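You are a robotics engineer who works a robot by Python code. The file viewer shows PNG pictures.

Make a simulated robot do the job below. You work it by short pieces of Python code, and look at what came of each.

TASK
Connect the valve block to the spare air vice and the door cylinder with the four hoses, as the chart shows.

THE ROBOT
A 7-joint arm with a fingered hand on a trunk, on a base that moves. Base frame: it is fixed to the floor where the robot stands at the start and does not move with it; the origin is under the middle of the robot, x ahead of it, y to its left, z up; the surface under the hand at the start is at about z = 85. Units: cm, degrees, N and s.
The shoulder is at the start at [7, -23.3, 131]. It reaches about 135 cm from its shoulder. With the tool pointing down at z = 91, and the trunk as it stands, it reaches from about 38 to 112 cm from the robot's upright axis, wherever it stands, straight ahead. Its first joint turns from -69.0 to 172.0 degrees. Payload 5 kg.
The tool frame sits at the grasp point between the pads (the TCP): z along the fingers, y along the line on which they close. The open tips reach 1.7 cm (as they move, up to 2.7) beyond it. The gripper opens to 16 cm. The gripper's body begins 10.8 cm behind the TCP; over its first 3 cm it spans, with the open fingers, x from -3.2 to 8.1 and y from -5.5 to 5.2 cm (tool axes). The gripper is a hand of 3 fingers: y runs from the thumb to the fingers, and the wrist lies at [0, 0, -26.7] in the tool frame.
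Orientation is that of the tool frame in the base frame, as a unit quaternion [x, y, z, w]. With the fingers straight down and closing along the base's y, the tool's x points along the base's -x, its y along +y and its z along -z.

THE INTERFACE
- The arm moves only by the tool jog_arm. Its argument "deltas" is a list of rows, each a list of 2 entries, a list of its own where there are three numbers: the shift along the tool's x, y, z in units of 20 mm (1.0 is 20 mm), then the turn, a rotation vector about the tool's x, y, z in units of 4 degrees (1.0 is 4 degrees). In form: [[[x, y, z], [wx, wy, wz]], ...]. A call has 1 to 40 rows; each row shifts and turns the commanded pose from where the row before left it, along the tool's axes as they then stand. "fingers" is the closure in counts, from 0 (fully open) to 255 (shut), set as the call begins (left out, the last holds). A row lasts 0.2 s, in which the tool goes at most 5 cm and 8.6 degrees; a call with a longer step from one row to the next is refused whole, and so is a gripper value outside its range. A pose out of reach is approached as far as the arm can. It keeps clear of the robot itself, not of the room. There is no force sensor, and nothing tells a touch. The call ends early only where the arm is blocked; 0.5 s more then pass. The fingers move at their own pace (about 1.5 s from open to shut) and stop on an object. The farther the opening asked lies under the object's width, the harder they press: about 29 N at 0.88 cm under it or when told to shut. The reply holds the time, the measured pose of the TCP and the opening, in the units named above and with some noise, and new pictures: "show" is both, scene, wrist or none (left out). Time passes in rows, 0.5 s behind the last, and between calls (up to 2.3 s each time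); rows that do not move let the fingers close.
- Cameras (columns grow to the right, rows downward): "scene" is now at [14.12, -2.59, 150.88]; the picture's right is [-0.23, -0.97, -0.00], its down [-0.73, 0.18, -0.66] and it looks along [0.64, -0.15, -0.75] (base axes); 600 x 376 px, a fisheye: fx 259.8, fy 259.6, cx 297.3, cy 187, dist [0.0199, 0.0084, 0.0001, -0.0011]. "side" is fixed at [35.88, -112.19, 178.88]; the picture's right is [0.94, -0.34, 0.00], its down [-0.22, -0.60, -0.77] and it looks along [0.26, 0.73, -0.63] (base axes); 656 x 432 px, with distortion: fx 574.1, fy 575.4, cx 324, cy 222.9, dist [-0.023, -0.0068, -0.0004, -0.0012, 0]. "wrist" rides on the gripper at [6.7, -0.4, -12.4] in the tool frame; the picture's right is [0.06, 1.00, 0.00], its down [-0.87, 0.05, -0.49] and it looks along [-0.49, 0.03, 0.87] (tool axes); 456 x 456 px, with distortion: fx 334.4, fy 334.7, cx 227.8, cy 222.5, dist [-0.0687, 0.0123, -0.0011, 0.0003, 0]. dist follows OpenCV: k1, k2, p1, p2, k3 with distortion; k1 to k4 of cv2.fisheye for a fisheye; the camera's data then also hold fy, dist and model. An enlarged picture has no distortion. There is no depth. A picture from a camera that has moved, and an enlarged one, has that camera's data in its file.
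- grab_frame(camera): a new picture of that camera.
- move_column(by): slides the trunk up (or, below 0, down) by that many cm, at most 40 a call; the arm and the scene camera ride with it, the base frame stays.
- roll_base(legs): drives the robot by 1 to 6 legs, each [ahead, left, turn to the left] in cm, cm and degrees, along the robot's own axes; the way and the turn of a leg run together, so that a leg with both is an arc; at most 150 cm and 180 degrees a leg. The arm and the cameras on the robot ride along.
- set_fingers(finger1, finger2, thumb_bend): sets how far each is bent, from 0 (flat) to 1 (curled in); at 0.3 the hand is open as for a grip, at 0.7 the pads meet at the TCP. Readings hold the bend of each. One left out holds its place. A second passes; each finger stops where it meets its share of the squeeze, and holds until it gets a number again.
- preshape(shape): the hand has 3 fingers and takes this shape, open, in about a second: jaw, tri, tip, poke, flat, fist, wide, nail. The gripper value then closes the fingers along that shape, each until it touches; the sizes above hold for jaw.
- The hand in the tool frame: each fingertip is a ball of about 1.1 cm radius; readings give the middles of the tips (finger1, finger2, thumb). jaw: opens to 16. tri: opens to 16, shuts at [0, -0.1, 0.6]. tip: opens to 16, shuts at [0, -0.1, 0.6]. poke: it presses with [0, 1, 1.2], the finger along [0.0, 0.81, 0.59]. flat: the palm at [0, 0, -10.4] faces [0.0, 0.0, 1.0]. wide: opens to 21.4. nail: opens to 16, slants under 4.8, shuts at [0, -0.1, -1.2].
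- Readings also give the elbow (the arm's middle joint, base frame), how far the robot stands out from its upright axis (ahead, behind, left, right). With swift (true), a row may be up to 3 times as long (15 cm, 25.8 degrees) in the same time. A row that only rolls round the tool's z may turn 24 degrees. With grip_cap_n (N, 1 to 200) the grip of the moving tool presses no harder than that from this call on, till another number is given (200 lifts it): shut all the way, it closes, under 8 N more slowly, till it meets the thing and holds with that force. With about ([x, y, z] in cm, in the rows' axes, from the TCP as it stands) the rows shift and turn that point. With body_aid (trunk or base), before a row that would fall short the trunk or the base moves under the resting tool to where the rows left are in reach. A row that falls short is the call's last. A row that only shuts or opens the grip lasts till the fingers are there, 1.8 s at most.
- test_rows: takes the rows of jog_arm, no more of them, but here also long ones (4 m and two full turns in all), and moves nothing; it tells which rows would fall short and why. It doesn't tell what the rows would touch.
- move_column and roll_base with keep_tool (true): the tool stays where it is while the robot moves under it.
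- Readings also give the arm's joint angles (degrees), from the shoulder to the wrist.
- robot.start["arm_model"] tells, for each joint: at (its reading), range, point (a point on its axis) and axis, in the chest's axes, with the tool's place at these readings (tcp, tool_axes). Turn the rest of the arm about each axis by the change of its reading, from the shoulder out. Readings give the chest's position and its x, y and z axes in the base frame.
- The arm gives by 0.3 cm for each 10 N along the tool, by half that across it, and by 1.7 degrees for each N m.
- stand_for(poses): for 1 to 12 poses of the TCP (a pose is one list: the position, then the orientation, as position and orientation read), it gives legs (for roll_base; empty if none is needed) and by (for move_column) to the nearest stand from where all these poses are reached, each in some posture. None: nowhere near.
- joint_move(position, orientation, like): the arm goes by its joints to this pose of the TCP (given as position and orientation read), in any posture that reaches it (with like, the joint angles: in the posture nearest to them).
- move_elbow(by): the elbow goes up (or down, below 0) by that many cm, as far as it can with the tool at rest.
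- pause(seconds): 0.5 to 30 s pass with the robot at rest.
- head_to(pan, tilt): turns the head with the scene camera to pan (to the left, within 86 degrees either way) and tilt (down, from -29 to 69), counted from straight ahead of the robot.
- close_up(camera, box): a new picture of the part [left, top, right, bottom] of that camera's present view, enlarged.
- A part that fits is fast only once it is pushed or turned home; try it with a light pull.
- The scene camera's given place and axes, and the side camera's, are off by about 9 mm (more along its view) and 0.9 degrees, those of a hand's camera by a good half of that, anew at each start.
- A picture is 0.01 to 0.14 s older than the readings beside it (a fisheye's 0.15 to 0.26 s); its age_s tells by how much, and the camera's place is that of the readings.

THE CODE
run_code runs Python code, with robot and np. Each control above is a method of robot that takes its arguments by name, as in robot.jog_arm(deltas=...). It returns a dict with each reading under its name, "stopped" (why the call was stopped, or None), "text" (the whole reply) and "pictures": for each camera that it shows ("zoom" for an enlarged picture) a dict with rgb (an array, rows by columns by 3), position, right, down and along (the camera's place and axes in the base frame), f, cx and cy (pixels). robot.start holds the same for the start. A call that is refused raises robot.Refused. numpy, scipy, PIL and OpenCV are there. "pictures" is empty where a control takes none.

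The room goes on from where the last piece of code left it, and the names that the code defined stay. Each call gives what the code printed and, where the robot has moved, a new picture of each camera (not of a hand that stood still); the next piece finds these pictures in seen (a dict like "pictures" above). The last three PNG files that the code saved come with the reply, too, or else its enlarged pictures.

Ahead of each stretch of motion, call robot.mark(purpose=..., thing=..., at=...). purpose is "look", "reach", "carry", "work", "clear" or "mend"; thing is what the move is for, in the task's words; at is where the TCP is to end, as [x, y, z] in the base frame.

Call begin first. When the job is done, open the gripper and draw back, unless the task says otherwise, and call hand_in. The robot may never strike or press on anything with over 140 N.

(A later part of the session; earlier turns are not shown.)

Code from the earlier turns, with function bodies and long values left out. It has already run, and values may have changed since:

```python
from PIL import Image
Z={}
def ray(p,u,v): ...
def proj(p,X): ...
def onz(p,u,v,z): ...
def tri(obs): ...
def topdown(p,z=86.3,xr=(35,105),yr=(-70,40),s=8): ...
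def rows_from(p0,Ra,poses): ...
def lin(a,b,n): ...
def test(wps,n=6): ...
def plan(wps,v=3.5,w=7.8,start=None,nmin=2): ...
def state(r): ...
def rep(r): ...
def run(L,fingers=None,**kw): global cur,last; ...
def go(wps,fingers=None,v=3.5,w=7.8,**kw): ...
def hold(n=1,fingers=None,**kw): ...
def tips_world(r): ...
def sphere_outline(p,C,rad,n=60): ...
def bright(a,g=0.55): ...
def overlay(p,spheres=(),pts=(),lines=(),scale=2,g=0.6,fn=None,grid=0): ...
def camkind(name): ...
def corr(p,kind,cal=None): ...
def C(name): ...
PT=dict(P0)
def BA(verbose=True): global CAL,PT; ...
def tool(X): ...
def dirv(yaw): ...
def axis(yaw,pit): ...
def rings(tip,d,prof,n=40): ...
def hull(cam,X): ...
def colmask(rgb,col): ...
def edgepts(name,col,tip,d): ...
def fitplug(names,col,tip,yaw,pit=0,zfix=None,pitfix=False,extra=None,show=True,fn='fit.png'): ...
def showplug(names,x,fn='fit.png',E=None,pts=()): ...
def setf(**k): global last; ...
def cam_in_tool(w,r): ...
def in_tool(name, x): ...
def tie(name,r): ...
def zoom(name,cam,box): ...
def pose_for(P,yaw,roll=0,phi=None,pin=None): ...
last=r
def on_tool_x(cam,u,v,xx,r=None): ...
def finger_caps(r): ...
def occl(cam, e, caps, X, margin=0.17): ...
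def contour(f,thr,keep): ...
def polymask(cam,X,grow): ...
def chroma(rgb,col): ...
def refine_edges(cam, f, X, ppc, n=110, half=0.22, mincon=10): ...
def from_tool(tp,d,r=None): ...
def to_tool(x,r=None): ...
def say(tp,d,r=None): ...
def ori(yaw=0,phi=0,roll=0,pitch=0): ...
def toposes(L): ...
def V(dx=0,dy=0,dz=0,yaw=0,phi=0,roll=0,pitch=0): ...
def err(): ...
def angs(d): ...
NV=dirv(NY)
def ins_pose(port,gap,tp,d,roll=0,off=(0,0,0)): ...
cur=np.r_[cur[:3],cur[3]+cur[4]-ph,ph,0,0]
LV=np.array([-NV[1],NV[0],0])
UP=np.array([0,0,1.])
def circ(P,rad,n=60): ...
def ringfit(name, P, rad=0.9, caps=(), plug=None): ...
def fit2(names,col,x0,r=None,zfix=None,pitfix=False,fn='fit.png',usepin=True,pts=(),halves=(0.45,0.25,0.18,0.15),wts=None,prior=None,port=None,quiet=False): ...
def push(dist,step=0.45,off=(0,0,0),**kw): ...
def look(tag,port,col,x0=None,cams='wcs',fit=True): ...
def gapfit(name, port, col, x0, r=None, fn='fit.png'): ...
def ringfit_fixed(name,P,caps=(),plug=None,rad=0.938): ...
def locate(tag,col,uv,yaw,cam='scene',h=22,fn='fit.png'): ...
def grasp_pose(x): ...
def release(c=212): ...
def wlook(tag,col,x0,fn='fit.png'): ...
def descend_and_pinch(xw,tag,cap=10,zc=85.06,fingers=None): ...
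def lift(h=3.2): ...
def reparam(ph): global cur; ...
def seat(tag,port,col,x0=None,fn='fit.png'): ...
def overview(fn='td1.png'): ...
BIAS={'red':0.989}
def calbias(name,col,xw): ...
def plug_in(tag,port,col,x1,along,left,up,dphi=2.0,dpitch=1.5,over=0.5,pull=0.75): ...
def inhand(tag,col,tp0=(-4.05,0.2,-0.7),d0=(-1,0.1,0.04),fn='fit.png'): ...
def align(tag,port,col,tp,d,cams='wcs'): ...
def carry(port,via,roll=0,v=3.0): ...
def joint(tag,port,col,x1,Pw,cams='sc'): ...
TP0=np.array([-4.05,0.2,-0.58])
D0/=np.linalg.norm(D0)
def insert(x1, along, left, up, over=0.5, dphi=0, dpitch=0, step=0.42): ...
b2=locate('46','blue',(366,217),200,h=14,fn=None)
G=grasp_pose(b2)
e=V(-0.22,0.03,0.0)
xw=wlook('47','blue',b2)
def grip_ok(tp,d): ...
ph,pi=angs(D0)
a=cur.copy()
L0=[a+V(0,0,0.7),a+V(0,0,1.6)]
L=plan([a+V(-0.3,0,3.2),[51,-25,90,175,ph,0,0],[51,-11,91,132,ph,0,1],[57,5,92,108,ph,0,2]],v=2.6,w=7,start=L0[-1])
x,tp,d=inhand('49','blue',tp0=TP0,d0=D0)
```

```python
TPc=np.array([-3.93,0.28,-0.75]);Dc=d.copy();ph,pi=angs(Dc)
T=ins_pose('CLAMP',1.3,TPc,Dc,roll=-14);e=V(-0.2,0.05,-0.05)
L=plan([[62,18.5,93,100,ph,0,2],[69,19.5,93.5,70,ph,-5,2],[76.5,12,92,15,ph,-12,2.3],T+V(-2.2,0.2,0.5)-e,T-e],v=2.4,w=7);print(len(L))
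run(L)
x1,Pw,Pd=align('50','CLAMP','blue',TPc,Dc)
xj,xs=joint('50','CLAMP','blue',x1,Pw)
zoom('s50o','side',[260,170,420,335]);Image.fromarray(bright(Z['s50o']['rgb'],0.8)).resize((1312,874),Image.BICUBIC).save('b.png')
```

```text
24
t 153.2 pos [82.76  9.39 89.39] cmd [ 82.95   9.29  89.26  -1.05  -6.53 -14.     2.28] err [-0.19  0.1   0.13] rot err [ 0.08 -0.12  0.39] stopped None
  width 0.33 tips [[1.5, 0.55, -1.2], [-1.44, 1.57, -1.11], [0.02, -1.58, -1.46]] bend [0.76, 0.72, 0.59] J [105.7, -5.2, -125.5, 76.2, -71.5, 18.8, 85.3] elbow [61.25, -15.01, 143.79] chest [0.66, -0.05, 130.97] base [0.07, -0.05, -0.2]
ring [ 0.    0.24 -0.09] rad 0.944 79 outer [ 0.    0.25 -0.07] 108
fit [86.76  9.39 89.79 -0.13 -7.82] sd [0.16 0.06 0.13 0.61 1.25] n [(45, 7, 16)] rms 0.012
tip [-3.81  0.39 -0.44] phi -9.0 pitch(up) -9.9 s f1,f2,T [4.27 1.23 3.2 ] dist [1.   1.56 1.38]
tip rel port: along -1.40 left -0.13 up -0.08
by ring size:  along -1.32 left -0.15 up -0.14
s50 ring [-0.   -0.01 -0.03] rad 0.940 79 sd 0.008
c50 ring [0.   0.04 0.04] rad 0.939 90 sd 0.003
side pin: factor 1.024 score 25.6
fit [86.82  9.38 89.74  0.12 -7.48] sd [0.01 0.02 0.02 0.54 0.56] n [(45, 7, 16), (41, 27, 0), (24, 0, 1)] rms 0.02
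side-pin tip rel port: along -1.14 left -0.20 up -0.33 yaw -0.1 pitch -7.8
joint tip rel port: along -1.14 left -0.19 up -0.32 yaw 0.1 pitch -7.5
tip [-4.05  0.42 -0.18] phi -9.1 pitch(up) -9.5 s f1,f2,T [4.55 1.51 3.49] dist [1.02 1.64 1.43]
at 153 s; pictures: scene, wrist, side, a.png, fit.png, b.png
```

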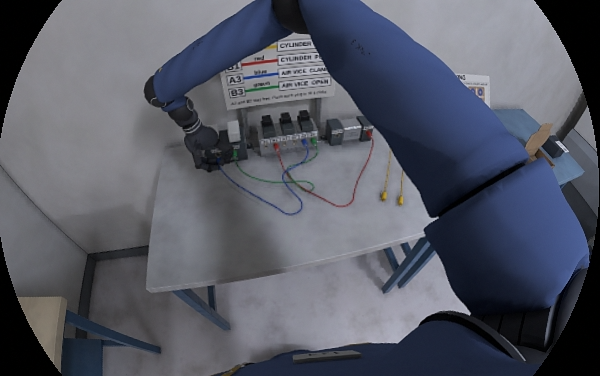

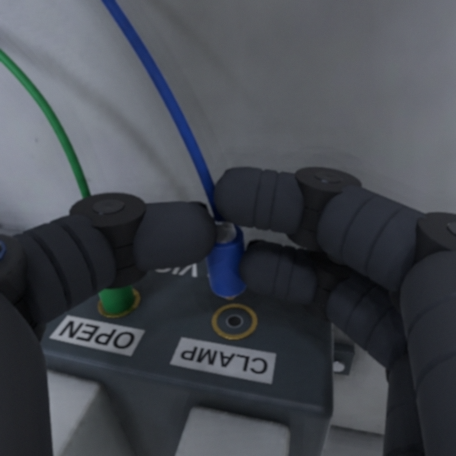

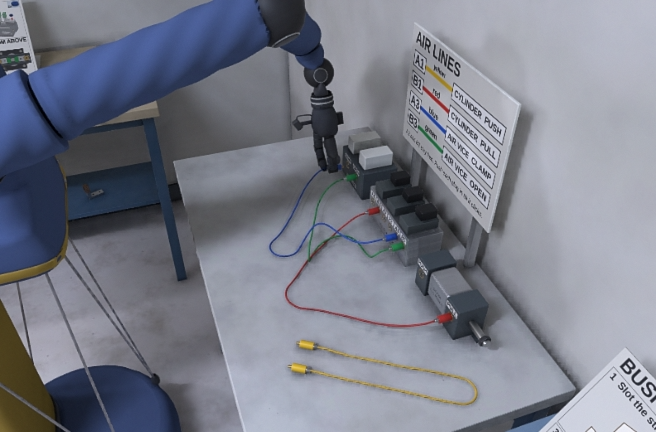

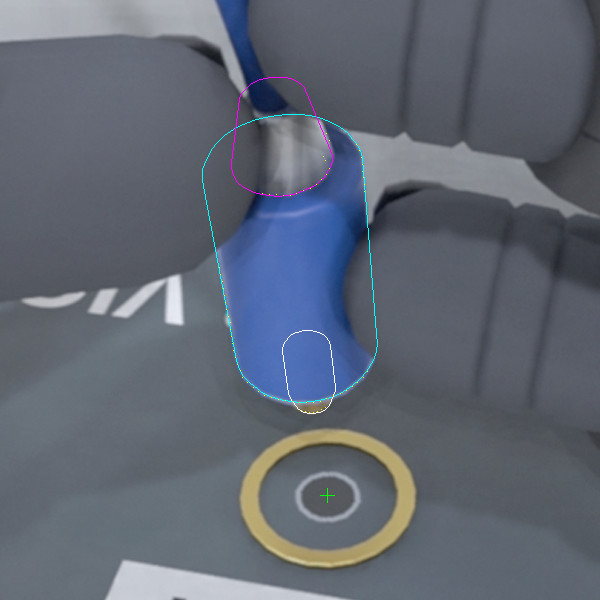

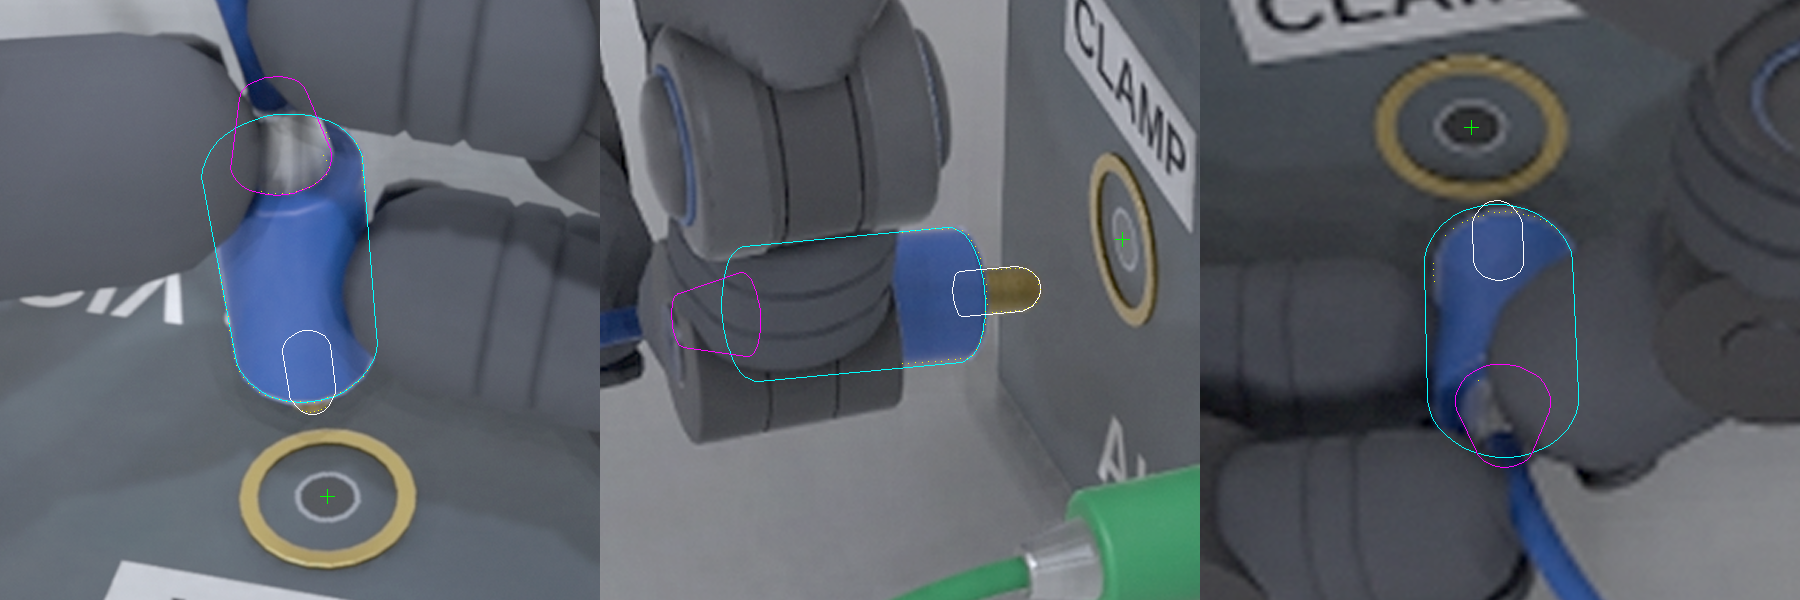

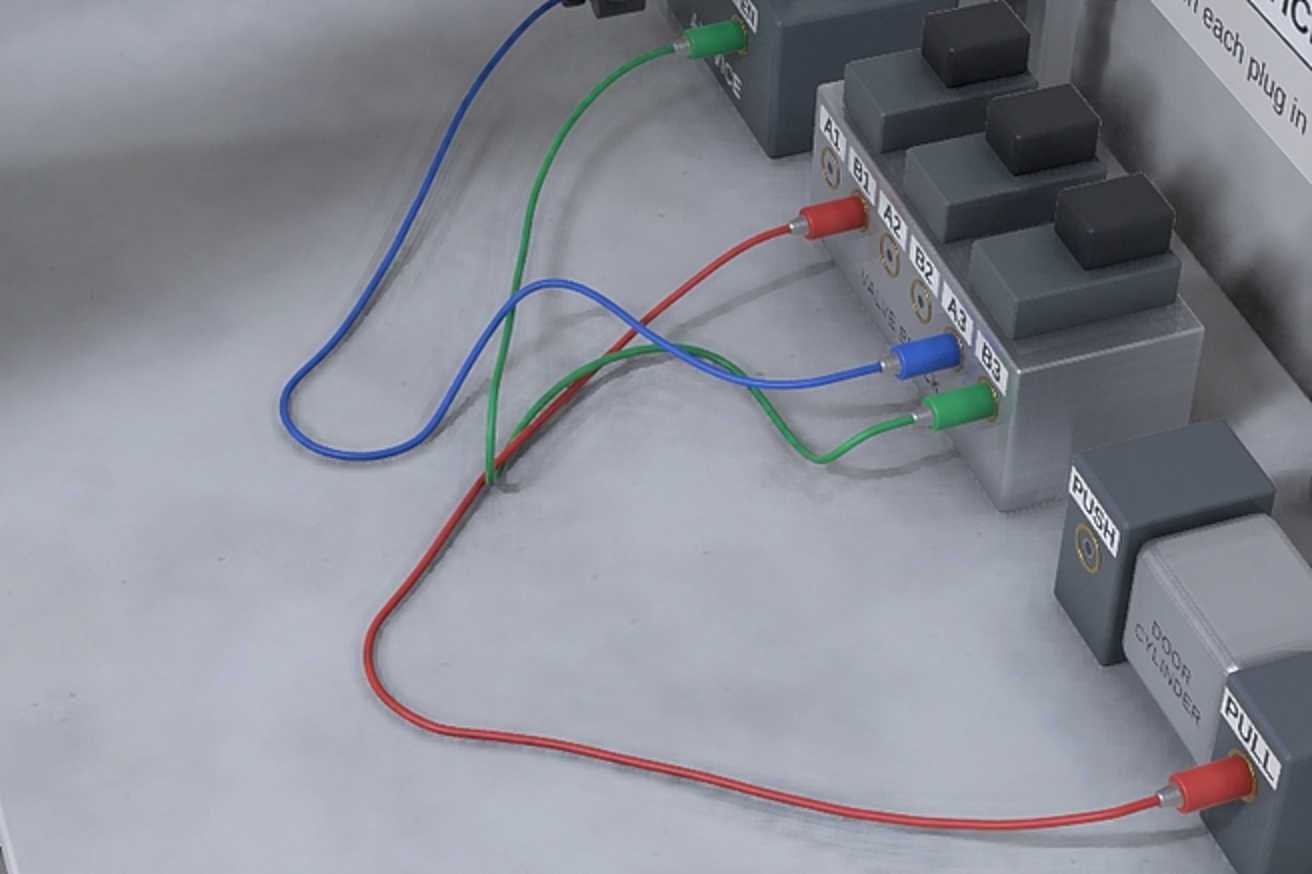

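```python
def insert(x1,along,left,up,over=0.5,dphi=0,dpitch=0,step=0.42):
    tpn,dn=to_tool(x1);a=cur.copy();Ra=ori(*a[3:])
    ph,pi=angs(dn);e_ph,e_pi=ph-a[4],pi-a[6]
    p_ph=e_ph if e_ph>0 else min(0,e_ph+dphi);p_pi=e_pi if e_pi>0 else min(0,e_pi+dpitch)
    pre=V(phi=p_ph,pitch=p_pi);post=V(phi=e_ph+dphi-p_ph,pitch=e_pi+dpitch-p_pi)
    print('pre',pre[4],pre[6],'post',post[4],post[6])
    tot=-along+1.0+over;L=[]
    s_list=list(np.linspace(0,-along+0.6,max(2,int(np.ceil((-along+0.6)/step)))+1)[1:])+list(np.linspace(-along+0.6,tot,4)[1:])
    seq=[(s,1.0) for s in s_list]
    if np.hypot(p_ph,p_pi)>4 or np.hypot(left,up)>0.35: seq=[(0.08,0.55),(0.2,1.0)]+[(s,1.0) for s in s_list if s>0.4]
    for s,f in seq:
        k=np.clip((s+along-0.3)/0.7,0,1)
        b=a+pre*f+post*k
        depth=np.clip(s+along,0,1.0);piv=tpn-dn*depth
        want=a[:3]+Ra.apply(tpn)+NV*(s-depth)-(LV*left+UP*up)*f
        b[:3]=want-ori(*b[3:]).apply(piv);L.append(b)
    return run(L)
def plug_in(tag,port,col,x1,along,left,up,dphi=2.0,dpitch=1.5,over=0.62,pull=0.87):
    robot.mark(purpose='work',thing='%s plug into %s'%(col,port),at=[float(a) for a in state(last)[0]+(1-along)*NV])
    insert(x1,along,left,up,over=over,dphi=dphi,dpitch=dpitch)
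    xg=seat(tag+'a',port,col,fn='a.png')
    dep=(xg[:3]-PT[port])@NV
    if dep>0.94 and not last['stopped']:
        push(-pull,step=0.3)
        xg=seat(tag+'b',port,col,fn='b.png')
    return xg
xg=plug_in('51','CLAMP','blue',xj,-1.14,-0.19,-0.32,dphi=2.5,dpitch=0)
```

```text
pre -0.11000713987576649 7.1911075699000975 post 0.0 0.0
t 155.5 pos [84.97  9.44 89.14] cmd [ 85.79   9.35  89.07  -1.05  -6.64 -14.     9.47] err [-0.82  0.09  0.07] rot err [-0.01 -0.21  0.41] stopped None
  width 0.37 tips [[1.5, 0.55, -1.2], [-1.44, 1.57, -1.11], [0.02, -1.58, -1.46]] bend [0.76, 0.72, 0.59] J [105.8, -5.3, -126.6, 77.8, -68.8, 11.5, 87.3] elbow [61.31, -14.99, 144.26] chest [0.5, -0.0, 131.05] base [0.06, -0.05, -0.2]
w51a depth 1.03 yaw 0.8 pitch 1.3 ring [ 0.    0.16 -0.15] 24 edges 61 15
t 156.4 pos [84.87  9.65 89.12] cmd [ 84.92   9.37  89.07  -1.05  -6.64 -14.     9.47] err [-0.05  0.28  0.05] rot err [-0.12 -0.22  0.28] stopped None
  width 0.28 tips [[1.5, 0.55, -1.2], [-1.54, 1.49, -1.21], [0.03, -1.48, -1.39]] bend [0.76, 0.72, 0.59] J [106.0, -5.0, -126.2, 78.7, -69.0, 11.1, 87.9] elbow [61.49, -15.25, 144.34] chest [0.74, -0.11, 131.05] base [0.09, -0.05, -0.2]
w51b depth 1.02 yaw 0.4 pitch 0.4 ring [ 0.01  0.37 -0.02] 38 edges 71 16
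at 156 s; pictures: scene, wrist, side, a.png, b.png
```

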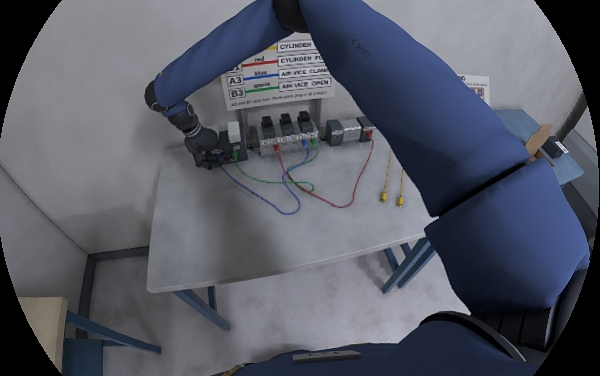

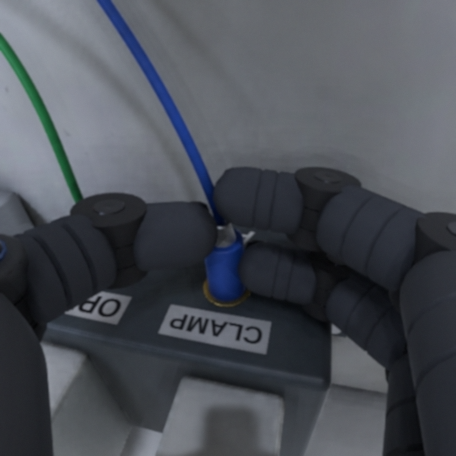

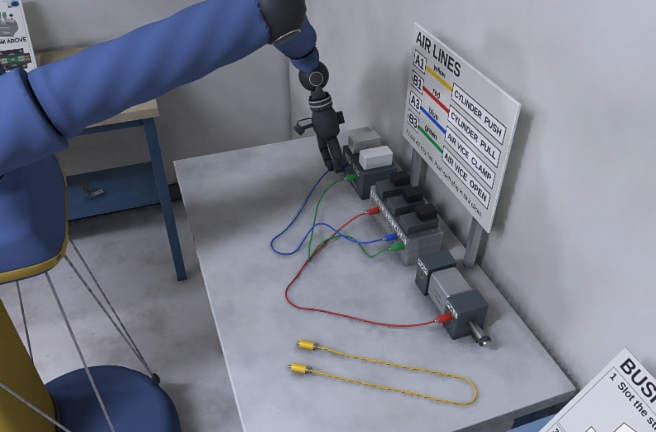

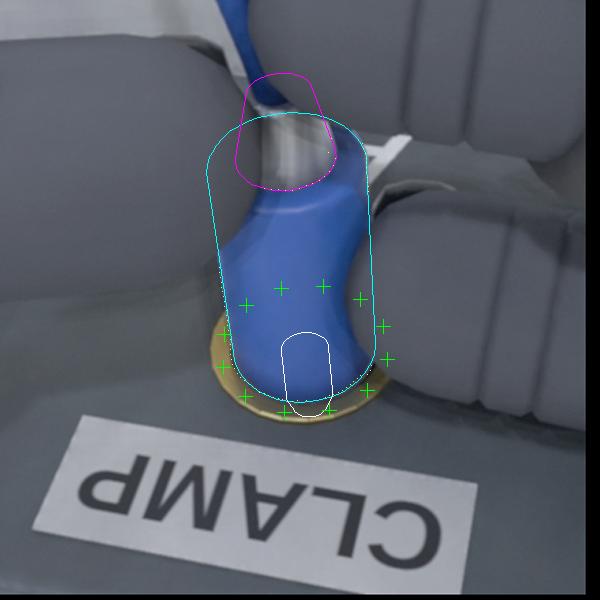

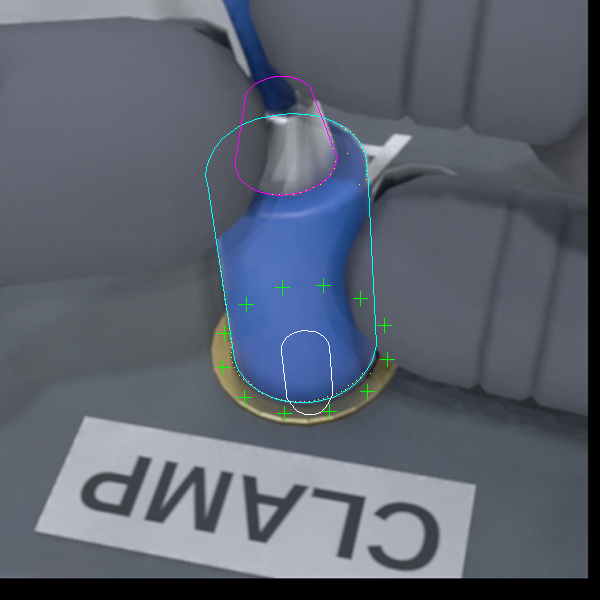

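```python
y1=locate('52','yellow',(384,197),145,h=14,fn='a.png')
robot.mark(purpose='clear',thing='blue plug in AIR VICE CLAMP',at=[82.5,10,95])
release(217)
G=grasp_pose(y1);print(G)
e=V(-0.2,0.0,0.0)
a=cur.copy()
L=plan([a+V(-0.8,0.5,2.4),a+V(-4,-1,8,yaw=8,roll=4,pitch=-2),G-e+V(3,5,9,yaw=-15),G-e+V(0,0,3.2)],v=3.8,w=8.0);print(len(L))
robot.mark(purpose='reach',thing='yellow hose, first plug',at=[float(a) for a in G[:3]])
r=run(L)
xw=wlook('53','yellow',y1)
last_hover=last;BIAS['yellow']=calbias('w53','yellow',xw)
```

```text
fit [ 56.41 -40.67  86.01 145.66   0.01] sd [0.02 0.02 0.01 0.42 0.1 ] n [(84, 17, 0)] rms 0.019
t 157.6 pos [84.71  9.51 89.11] cmd [ 84.92   9.37  89.07  -1.05  -6.64 -14.     9.47] err [-0.21  0.14  0.04] rot err [-0.01 -0.21  0.41] stopped None
  width 2.25 tips [[1.49, 2.22, -1.11], [-1.55, 2.33, -1.22], [0.04, -2.38, -1.26]] bend [0.7, 0.7, 0.55] J [105.9, -5.0, -126.2, 79.0, -69.0, 11.1, 88.0] elbow [61.2, -15.3, 144.18] chest [0.72, -0.19, 131.04] base [0.06, -0.05, -0.2]
[ 59.75 -42.81  85.21 145.66  10.     0.     0.  ]
24
t 162.9 pos [ 59.7  -42.88  88.41] cmd [ 59.95 -42.81  88.41 145.66  10.     0.     0.  ] err [-0.25 -0.07  0.  ] rot err [ 0.22 -0.05  0.11] stopped None
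  width 2.26 tips [[1.49, 2.22, -1.11], [-1.55, 2.33, -1.22], [0.04, -2.38, -1.26]] bend [0.7, 0.7, 0.55] J [113.4, 63.7, -129.0, 121.5, -69.6, -0.7, -101.5] elbow [33.1, -72.06, 139.89] chest [0.44, -0.8, 130.92] base [0.07, -0.05, -0.2]
fit [ 56.5  -40.9   86.01 145.8    0.  ] sd [0.02 0.02 0.01 0.43 0.1 ] n [(84, 20, 19)] rms 0.014
depth factor 0.9845 pitch 0.4
at 163 s; pictures: scene, wrist, side, a.png, fit.png
```

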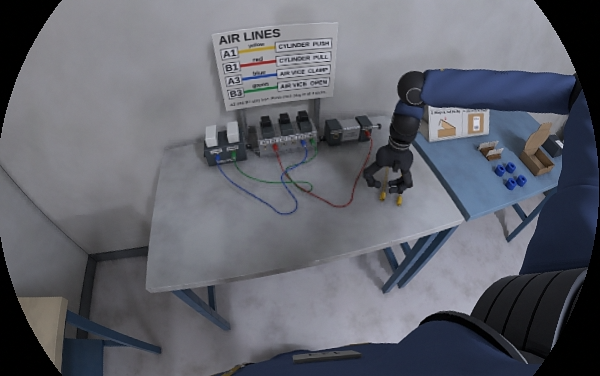

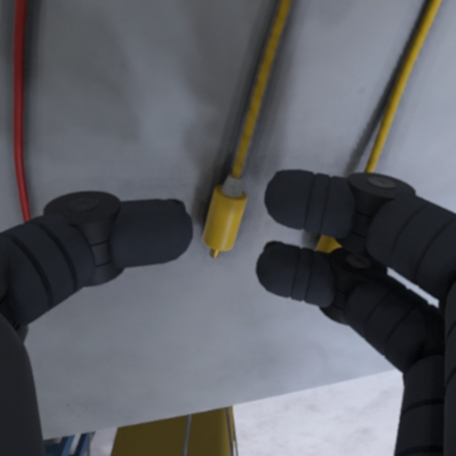

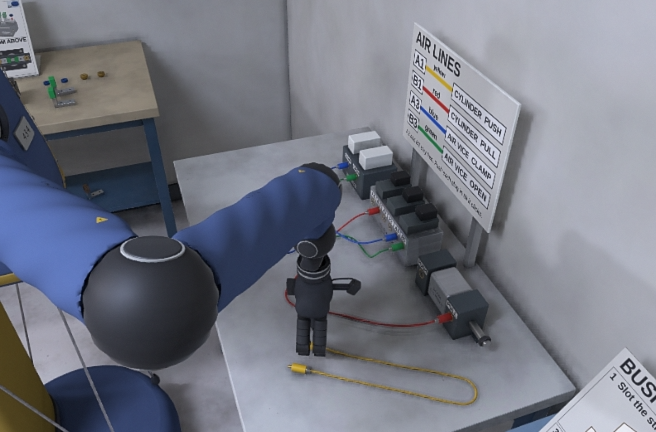

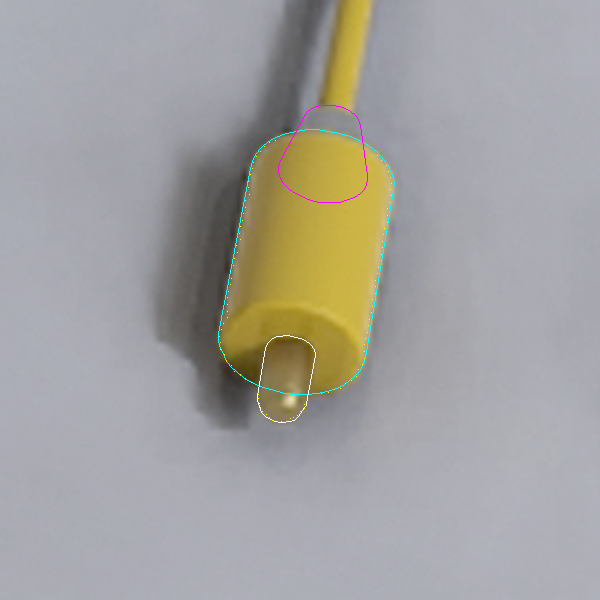

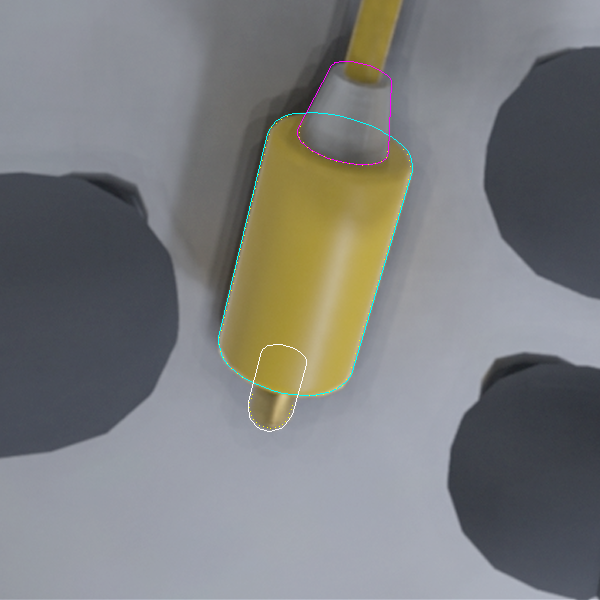

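```python
TP0=np.array([-4.1,0.24,-0.5]);D0=np.array([-np.cos(np.radians(5)),np.sin(np.radians(5)),0.065]);D0/=np.linalg.norm(D0)
descend_and_pinch(xw,'54',fingers=222,zc=85.04)
x,tp,d=inhand('54','yellow',fn='b.png')
if grip_ok(tp,d):
    robot.mark(purpose='carry',thing='yellow hose, first plug to CYLINDER PUSH',at=[84.1,-35.3,89.4])
    carry('PUSH',[[62,-39,92.5,125,0,0.5],[69.5,-34.5,94,58,0,2],[76.5,-34.8,92,8,0,3]])
    x1,Pw,Pd=align('55','PUSH','yellow',TP0,D0)
    xj,xs=joint('55','PUSH','yellow',x1,Pw)
```

```text
t 164.3 pos [ 60.02 -42.89  84.96] cmd [ 60.1  -42.96  85.04 145.8   10.     0.     0.  ] err [-0.08  0.07 -0.08] rot err [0.16 0.2  0.08] stopped None
  width 2.15 tips [[1.46, 2.08, -1.15], [-1.49, 2.06, -1.2], [-0.02, -2.31, -1.24]] bend [0.7, 0.7, 0.56] J [107.7, 63.7, -126.2, 119.6, -68.7, -3.2, -102.9] elbow [33.71, -72.42, 137.2] chest [0.48, -0.75, 130.97] base [0.07, -0.05, -0.2]
t 165.7 pos [ 60.02 -42.91  84.97] cmd [ 60.1  -42.96  85.04 145.8   10.     0.     0.  ] err [-0.08  0.05 -0.07] rot err [ 0.38  0.15 -0.17] stopped None
  width 0.56 tips [[1.52, 0.69, -1.12], [-1.48, 1.47, -1.07], [-0.01, -1.89, -1.32]] bend [0.75, 0.72, 0.58] J [107.7, 63.9, -126.2, 119.7, -68.6, -3.2, -103.0] elbow [33.67, -72.42, 137.25] chest [0.47, -0.78, 130.96] base [0.07, -0.05, -0.2]
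fit [ 56.16 -41.22  85.74 160.73  -0.16] sd [0.09 0.05 0.1  0.48 1.  ] n [(48, 14, 18)] rms 0.011
tip [-4.05  0.04 -0.92] phi -5.1 pitch(up) -0.4 s f1,f2,T [4.49 1.44 3.2 ] dist [1.15 1.66 1.61]
28 rows
t 172.1 pos [ 81.7  -35.25  89.34] cmd [ 82.05 -35.32  89.41  -1.05  -5.     0.     3.72] err [-0.35  0.07 -0.07] rot err [-0.14  0.06  0.31] stopped None
  width 0.22 tips [[1.43, 0.4, -1.25], [-1.48, 1.47, -1.07], [0.04, -1.63, -1.46]] bend [0.77, 0.72, 0.59] J [102.6, 45.9, -116.0, 95.9, -70.1, 3.8, 55.1] elbow [47.71, -61.32, 138.27] chest [0.65, -0.72, 130.75] base [0.07, -0.05, -0.2]
ring [ 0.    0.08 -0.04] rad 0.938 85 outer [ 0.    0.08 -0.01] 116
fit [ 85.96 -35.51  90.06   0.31  -0.85] sd [0.15 0.03 0.11 0.59 1.56] n [(40, 2, 15)] rms 0.007
tip [-4.14  0.16 -0.62] phi -6.1 pitch(up) -4.5 s f1,f2,T [4.55 1.54 3.4 ] dist [0.85 1.6  1.43]
tip rel port: along -1.34 left -0.09 up 0.11
by ring size:  along -1.35 left -0.09 up 0.11
s55 ring [ 0.    0.07 -0.05] rad 0.943 90 sd 0.006
c55 ring [0.   0.01 0.01] rad 0.935 53 sd 0.005
side pin: factor 1.012 score 15.7
fit [ 85.84 -35.51  90.16   0.32  -1.64] sd [0.03 0.02 0.03 0.48 0.65] n [(41, 3, 15), (0, 8, 2), (28, 9, 10)] rms 0.019
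side-pin tip rel port: along -1.21 left -0.09 up -0.02 yaw 0.3 pitch -0.9
joint tip rel port: along -1.29 left -0.10 up 0.04 yaw 0.3 pitch -1.6
tip [-4.19  0.16 -0.55] phi -6.1 pitch(up) -5.3 s f1,f2,T [4.6  1.59 3.46] dist [0.85 1.61 1.42]
at 172 s; pictures: scene, wrist, side, b.png, a.png, fit.png
```

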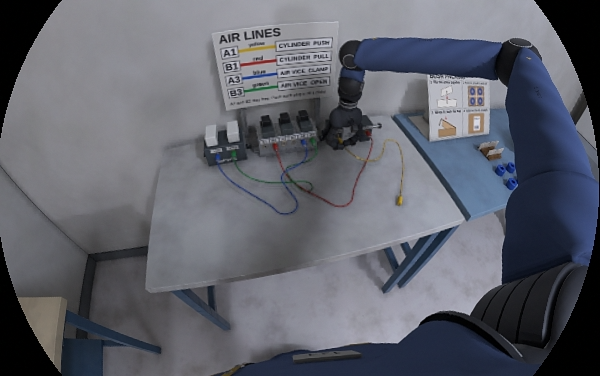

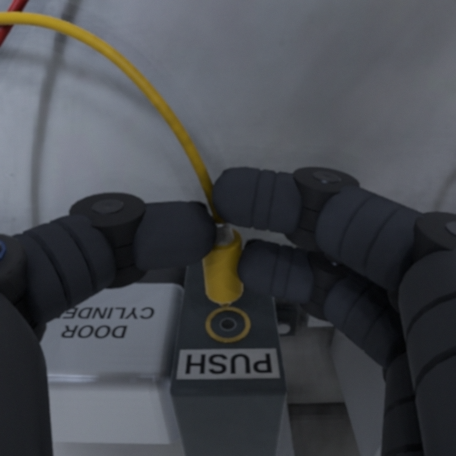

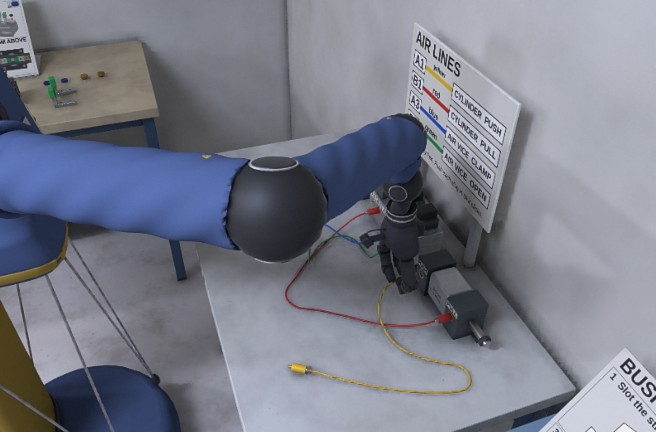

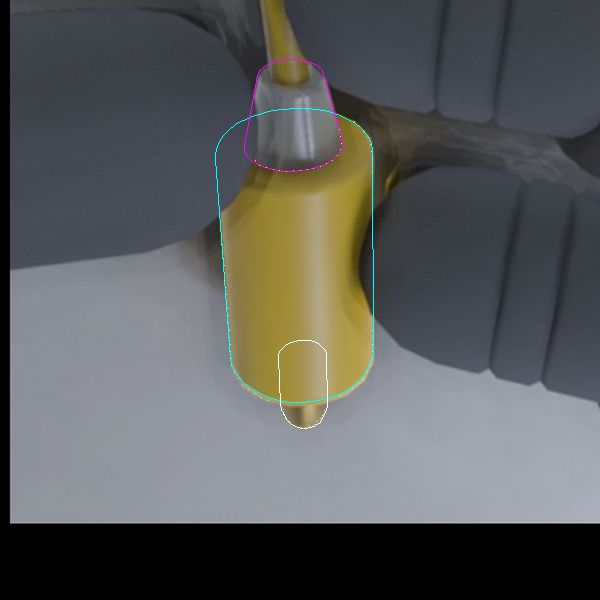

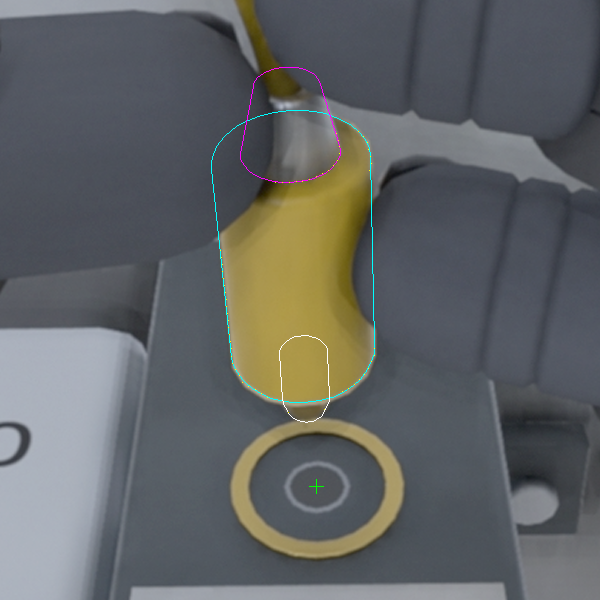

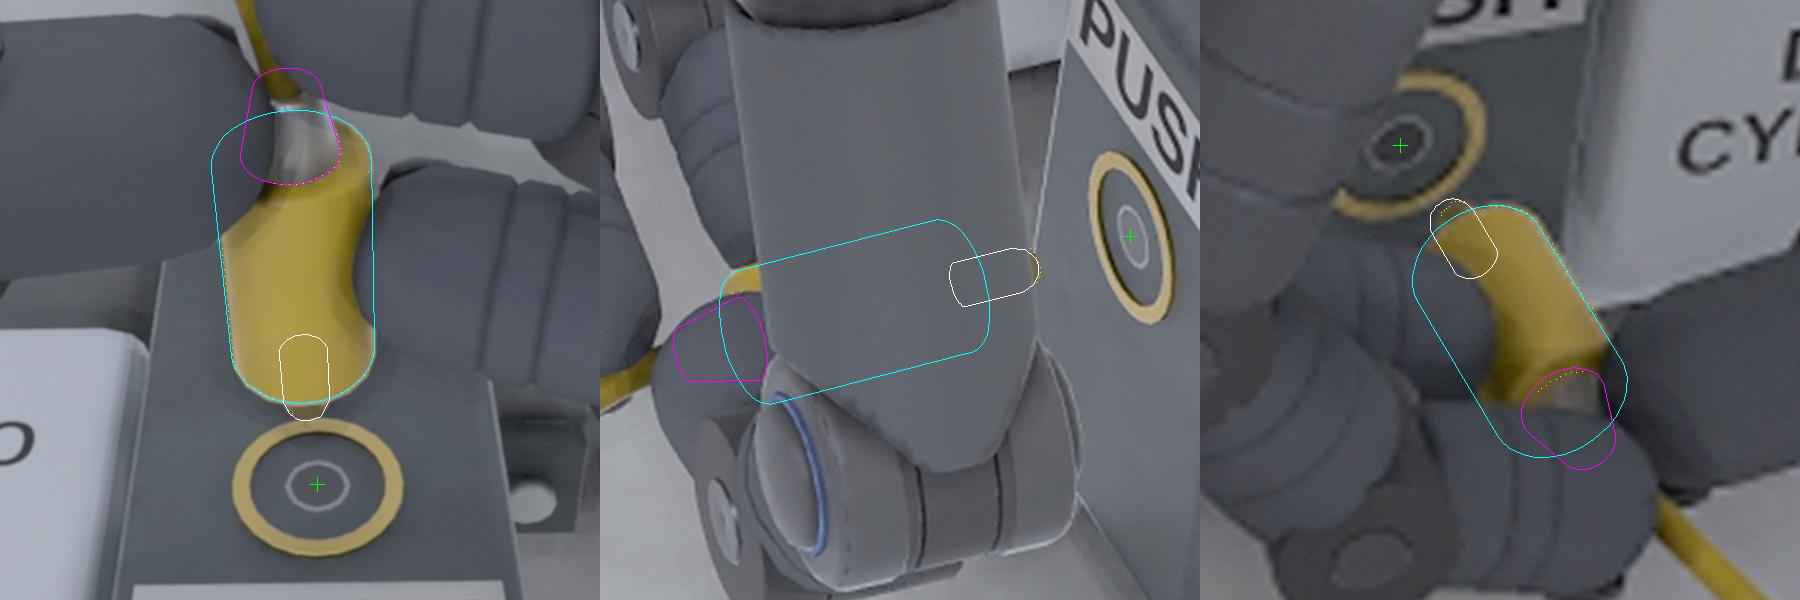

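```python
xg=plug_in('56','PUSH','yellow',xj,-1.25,-0.09,0.01,dphi=1.1,dpitch=0)
```

```text
pre 0.0 1.5808333073581613 post 0.034737267622074075 0.0
t 173.9 pos [ 84.27 -35.26  89.19] cmd [ 84.95 -35.26  89.29  -1.05  -4.97   0.     5.3 ] err [-0.68  0.   -0.1 ] rot err [0.04 0.14 0.28] stopped None
  width 0.22 tips [[1.43, 0.4, -1.25], [-1.48, 1.47, -1.07], [0.04, -1.63, -1.46]] bend [0.77, 0.73, 0.59] J [101.8, 44.5, -116.1, 92.7, -68.5, 3.4, 53.5] elbow [48.65, -60.23, 138.1] chest [0.44, -0.52, 131.09] base [0.06, -0.05, -0.2]
w56a depth 1.00 yaw 2.4 pitch -2.3 ring [0.   0.08 0.09] 58 edges 38 15
t 174.8 pos [ 84.18 -35.2   89.17] cmd [ 84.08 -35.25  89.29  -1.05  -4.97   0.     5.3 ] err [ 0.1   0.05 -0.12] rot err [ 0.16 -0.1   0.06] stopped None
  width 0.18 tips [[1.43, 0.4, -1.25], [-1.48, 1.47, -1.07], [0.01, -1.62, -1.24]] bend [0.77, 0.73, 0.59] J [101.9, 45.0, -115.9, 93.5, -68.5, 2.9, 53.9] elbow [48.8, -60.84, 138.29] chest [0.64, -0.55, 131.07] base [0.09, -0.05, -0.2]
w56b depth 1.00 yaw 1.2 pitch -2.6 ring [0.   0.06 0.05] 59 edges 45 15
at 175 s; pictures: scene, wrist, side, a.png, b.png
```

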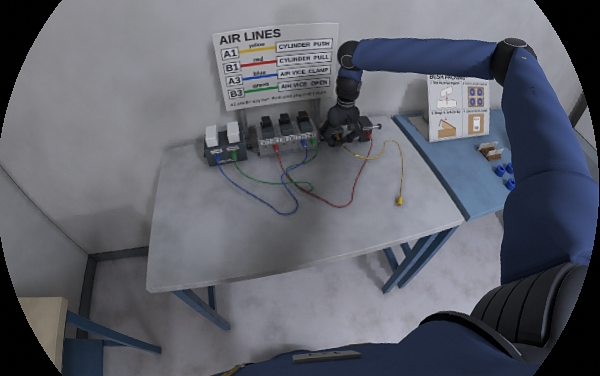

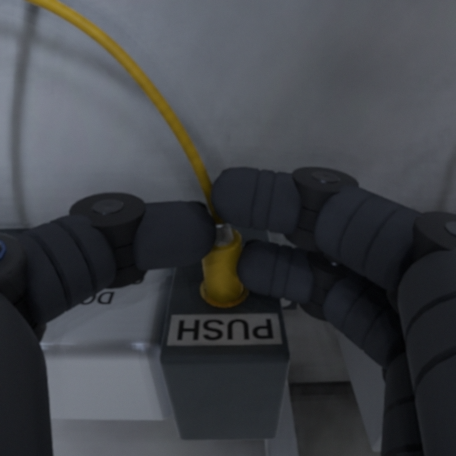

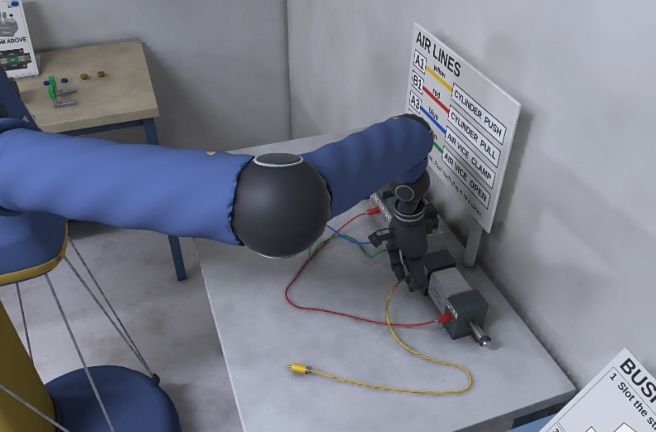

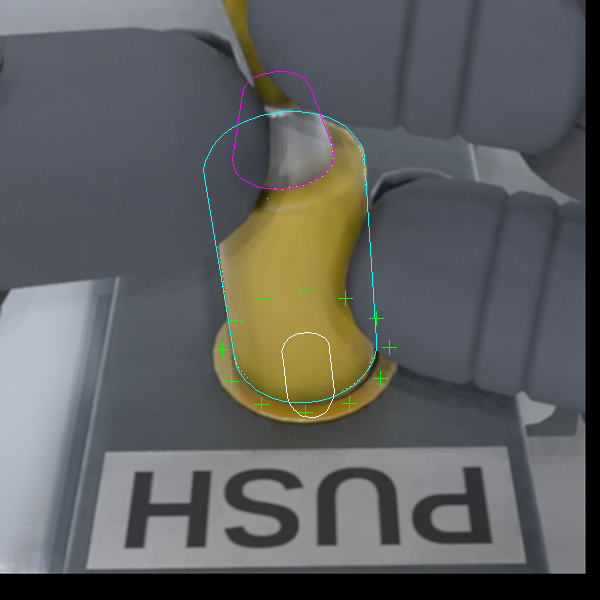

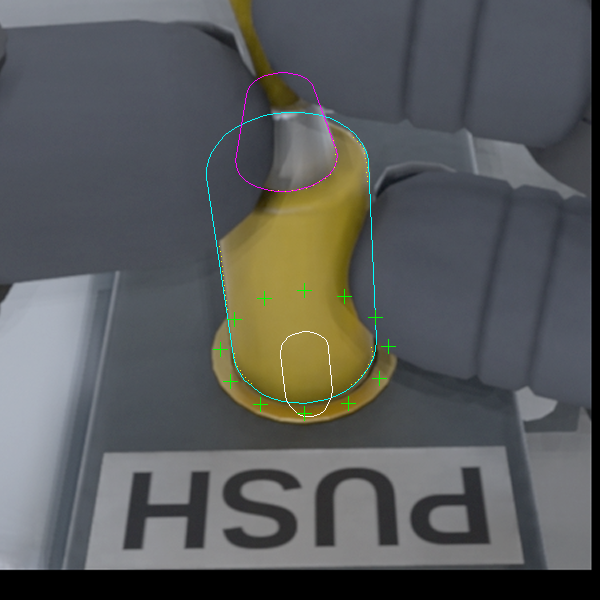

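```python
y2=locate('57','yellow',(400,201),145,h=14,fn='a.png')
robot.mark(purpose='clear',thing='yellow plug in CYLINDER PUSH',at=[82,-35.3,95])
release(217)
G=grasp_pose(y2);print(G)
e=V(-0.15,0.03,-0.05)
a=cur.copy()
L=plan([a+V(-0.7,0,2.5),a+V(-4,-1,7.5,yaw=12),G-e+V(3,1.5,8,yaw=-22),G-e+V(0,0,3.2)],v=3.8,w=8.2);print(len(L))
robot.mark(purpose='reach',thing='yellow hose, second plug',at=[float(a) for a in G[:3]])
r=run(L)
xw=wlook('58','yellow',y2)
overview()
```

```text
fit [ 53.15 -45.5   86.01 145.51   0.01] sd [0.02 0.02 0.01 0.45 0.1 ] n [(84, 17, 0)] rms 0.022
t 175.9 pos [ 83.9  -35.14  89.26] cmd [ 84.08 -35.25  89.29  -1.05  -4.97   0.     5.3 ] err [-0.18  0.11 -0.03] rot err [0.15 0.02 0.29] stopped None
  width 2.22 tips [[1.46, 2.2, -1.11], [-1.53, 2.21, -1.16], [0.09, -2.4, -1.22]] bend [0.7, 0.7, 0.54] J [101.9, 44.9, -115.9, 93.5, -68.6, 3.1, 53.9] elbow [48.8, -60.84, 138.29] chest [0.59, -0.55, 131.07] base [0.07, -0.05, -0.2]
[ 56.49 -47.65  85.21 145.51  10.     0.     0.  ]
23
t 181.0 pos [ 56.62 -47.45  88.45] cmd [ 56.64 -47.68  88.46 145.51  10.     0.     0.  ] err [-0.02  0.23 -0.01] rot err [0.14 0.09 0.11] stopped None
  width 2.23 tips [[1.46, 2.2, -1.11], [-1.53, 2.21, -1.16], [0.09, -2.4, -1.22]] bend [0.7, 0.7, 0.54] J [115.9, 70.6, -130.3, 122.8, -72.4, -1.6, -106.6] elbow [27.18, -75.02, 138.0] chest [0.5, -0.76, 130.79] base [0.07, -0.05, -0.2]
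fit [ 53.31 -45.5   86.01 145.65   0.  ] sd [0.02 0.02 0.01 0.45 0.1 ] n [(85, 20, 19)] rms 0.015
at 181 s; pictures: scene, wrist, side, a.png, fit.png, td1.png
```

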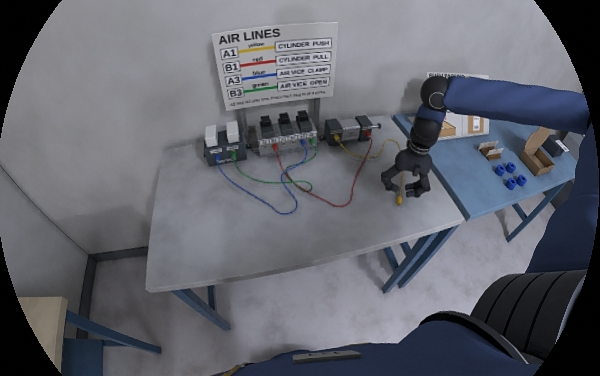

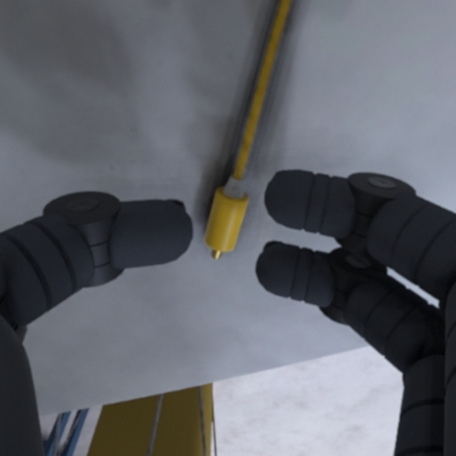

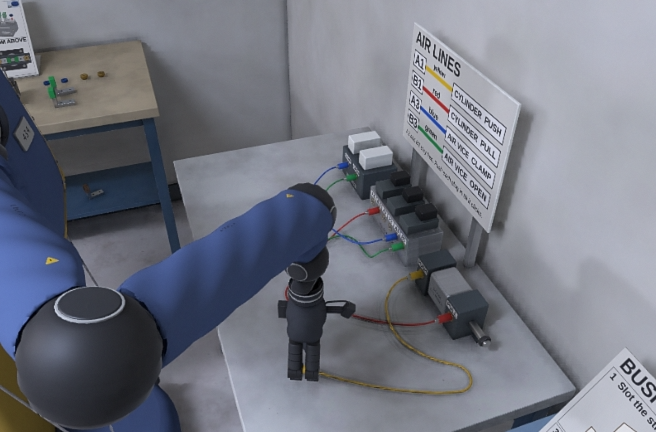

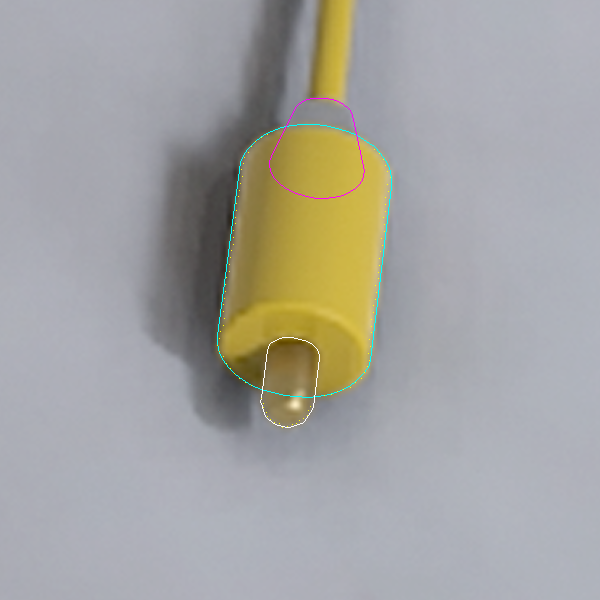

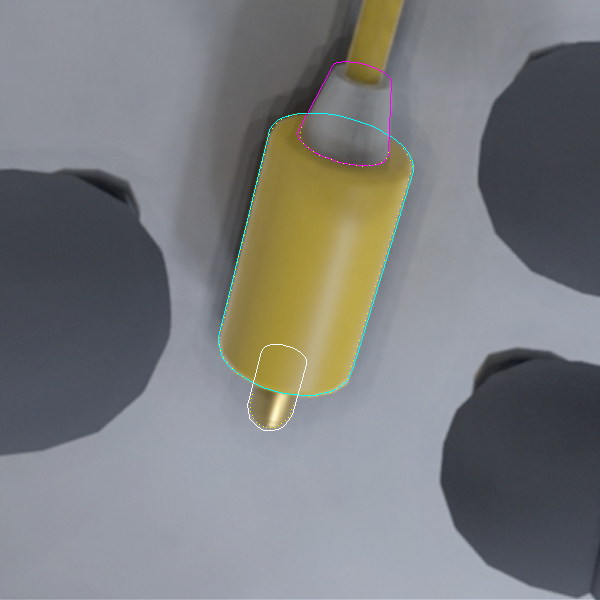

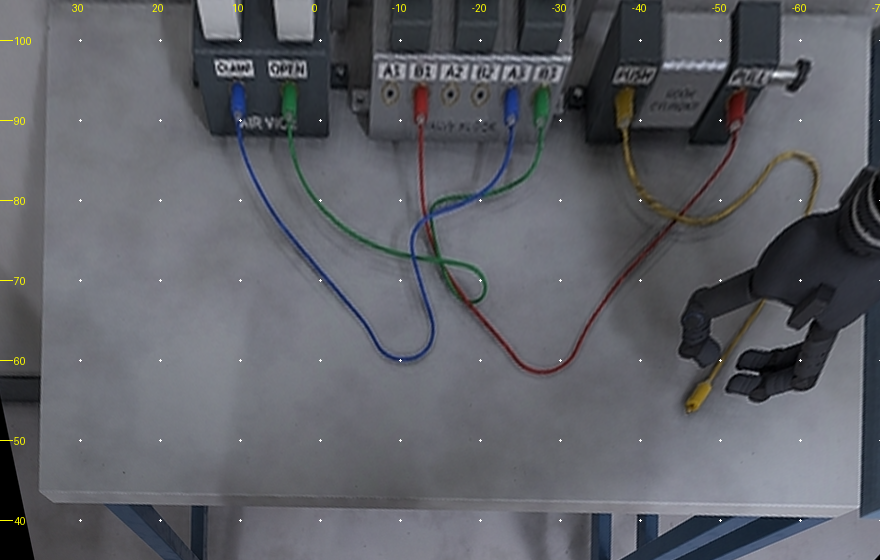

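```python
def carry(port,via,roll=0,v=3.0,app=(-2.2,0.1,0.5)):
    ph,pi=angs(D0);reparam(ph)
    T=ins_pose(port,1.3,TP0,D0,roll=roll);e=V(-0.25,0.05,-0.05)
    a=cur.copy();L0=[a+V(0,0,0.7),a+V(0,0,1.6)]
    W=[np.r_[w[:4],ph,w[4],w[5]] for w in via]
    L=plan([a+V(0,0,3.5)]+W+[T+V(*app)-e,T-e],v=v,w=7.3,start=L0[-1]);print(len(L)+2,'rows')
    return run(L0+L)
TP0=np.array([-4.15,0.22,-0.5]);D0=np.array([-np.cos(np.radians(5)),np.sin(np.radians(5)),0.075]);D0/=np.linalg.norm(D0)
descend_and_pinch(xw,'59',fingers=None,zc=85.04)
x,tp,d=inhand('59','yellow',fn='b.png')
if grip_ok(tp,d):
    robot.mark(purpose='carry',thing='yellow hose, second plug to A1',at=[84.6,-8.3,89.4])
    carry('A1',[[56,-40,93,130,0,0.5],[60,-24,98,90,-5,1.5],[70,-11,99,40,-15,3],[78,-8.2,95,6,-23,4]],roll=-24,app=(-1.3,0.1,1.2))
    x1,Pw,Pd=align('60','A1','yellow',TP0,D0)
    xj,xs=joint('60','A1','yellow',x1,Pw)
```

```text
t 182.4 pos [ 56.52 -47.82  85.1 ] cmd [ 56.67 -47.88  85.04 145.65  10.     0.     0.  ] err [-0.15  0.06  0.06] rot err [0.18 0.31 0.34] stopped None
  width 2.23 tips [[1.46, 2.2, -1.11], [-1.53, 2.21, -1.16], [0.09, -2.4, -1.22]] bend [0.7, 0.7, 0.54] J [110.8, 70.5, -128.9, 121.1, -70.2, -4.0, -108.3] elbow [27.93, -75.35, 136.25] chest [0.51, -0.76, 130.8] base [0.07, -0.05, -0.2]
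t 183.5 pos [ 56.53 -47.8   85.1 ] cmd [ 56.67 -47.88  85.04 145.65  10.     0.     0.  ] err [-0.14  0.08  0.06] rot err [0.18 0.31 0.34] stopped None
  width 0.78 tips [[1.56, 0.91, -1.09], [-1.53, 1.62, -1.2], [0.0, -1.84, -1.29]] bend [0.75, 0.72, 0.57] J [110.8, 70.5, -128.9, 121.1, -70.2, -3.9, -108.3] elbow [27.93, -75.35, 136.25] chest [0.51, -0.76, 130.8] base [0.07, -0.05, -0.2]
fit [ 52.65 -46.37  85.9  163.55  -1.01] sd [0.09 0.05 0.09 0.5  0.99] n [(52, 13, 16)] rms 0.012
tip [-3.97  0.27 -0.94] phi -7.6 pitch(up) -1.4 s f1,f2,T [4.4  1.25 3.22] dist [1.37 1.67 1.59]
29 rows
t 190.3 pos [82.4  -8.36 89.32] cmd [ 82.51  -8.5   89.38  -1.05  -5.   -24.     4.29] err [-0.11  0.14 -0.06] rot err [-0.09  0.01  0.2 ] stopped None
  width 0.14 tips [[1.5, 0.43, -1.19], [-1.46, 1.59, -1.09], [0.08, -1.5, -1.31]] bend [0.77, 0.72, 0.6] J [107.7, 4.4, -130.5, 87.1, -75.5, 10.8, 81.7] elbow [61.34, -25.13, 145.79] chest [0.68, -0.25, 130.99] base [0.07, -0.05, -0.2]
ring [ 0.    0.23 -0.02] rad 0.940 80 outer [0.   0.24 0.  ] 109
fit [86.63 -8.11 89.97  1.95 -0.82] sd [0.17 0.07 0.1  0.79 2.01] n [(41, 1, 10)] rms 0.014
tip [-4.09  0.38 -0.57] phi -7.9 pitch(up) -3.9 s f1,f2,T [4.56 1.47 3.43] dist [0.85 1.6  1.36]
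tip rel port: along -1.21 left 0.05 up -0.01
by ring size:  along -1.19 left 0.04 up -0.03
s60 ring [ 0.    0.06 -0.09] rad 0.944 90 sd 0.010
c60 ring [ 0.    0.01 -0.03] rad 0.938 77 sd 0.002
side pin: factor 1.000 score 31.4
fit [86.45 -8.04 90.08  1.67 -2.45] sd [0.02 0.02 0.02 0.58 0.72] n [(40, 1, 12), (28, 27, 0), (29, 0, 3)] rms 0.016
side-pin tip rel port: along -1.21 left 0.05 up -0.01 yaw 1.9 pitch -0.8
joint tip rel port: along -1.22 left 0.05 up -0.05 yaw 1.7 pitch -2.5
tip [-4.08  0.39 -0.54] phi -8.3 pitch(up) -5.5 s f1,f2,T [4.55 1.46 3.44] dist [0.85 1.59 1.32]
at 191 s; pictures: scene, wrist, side, b.png, a.png, fit.png
```

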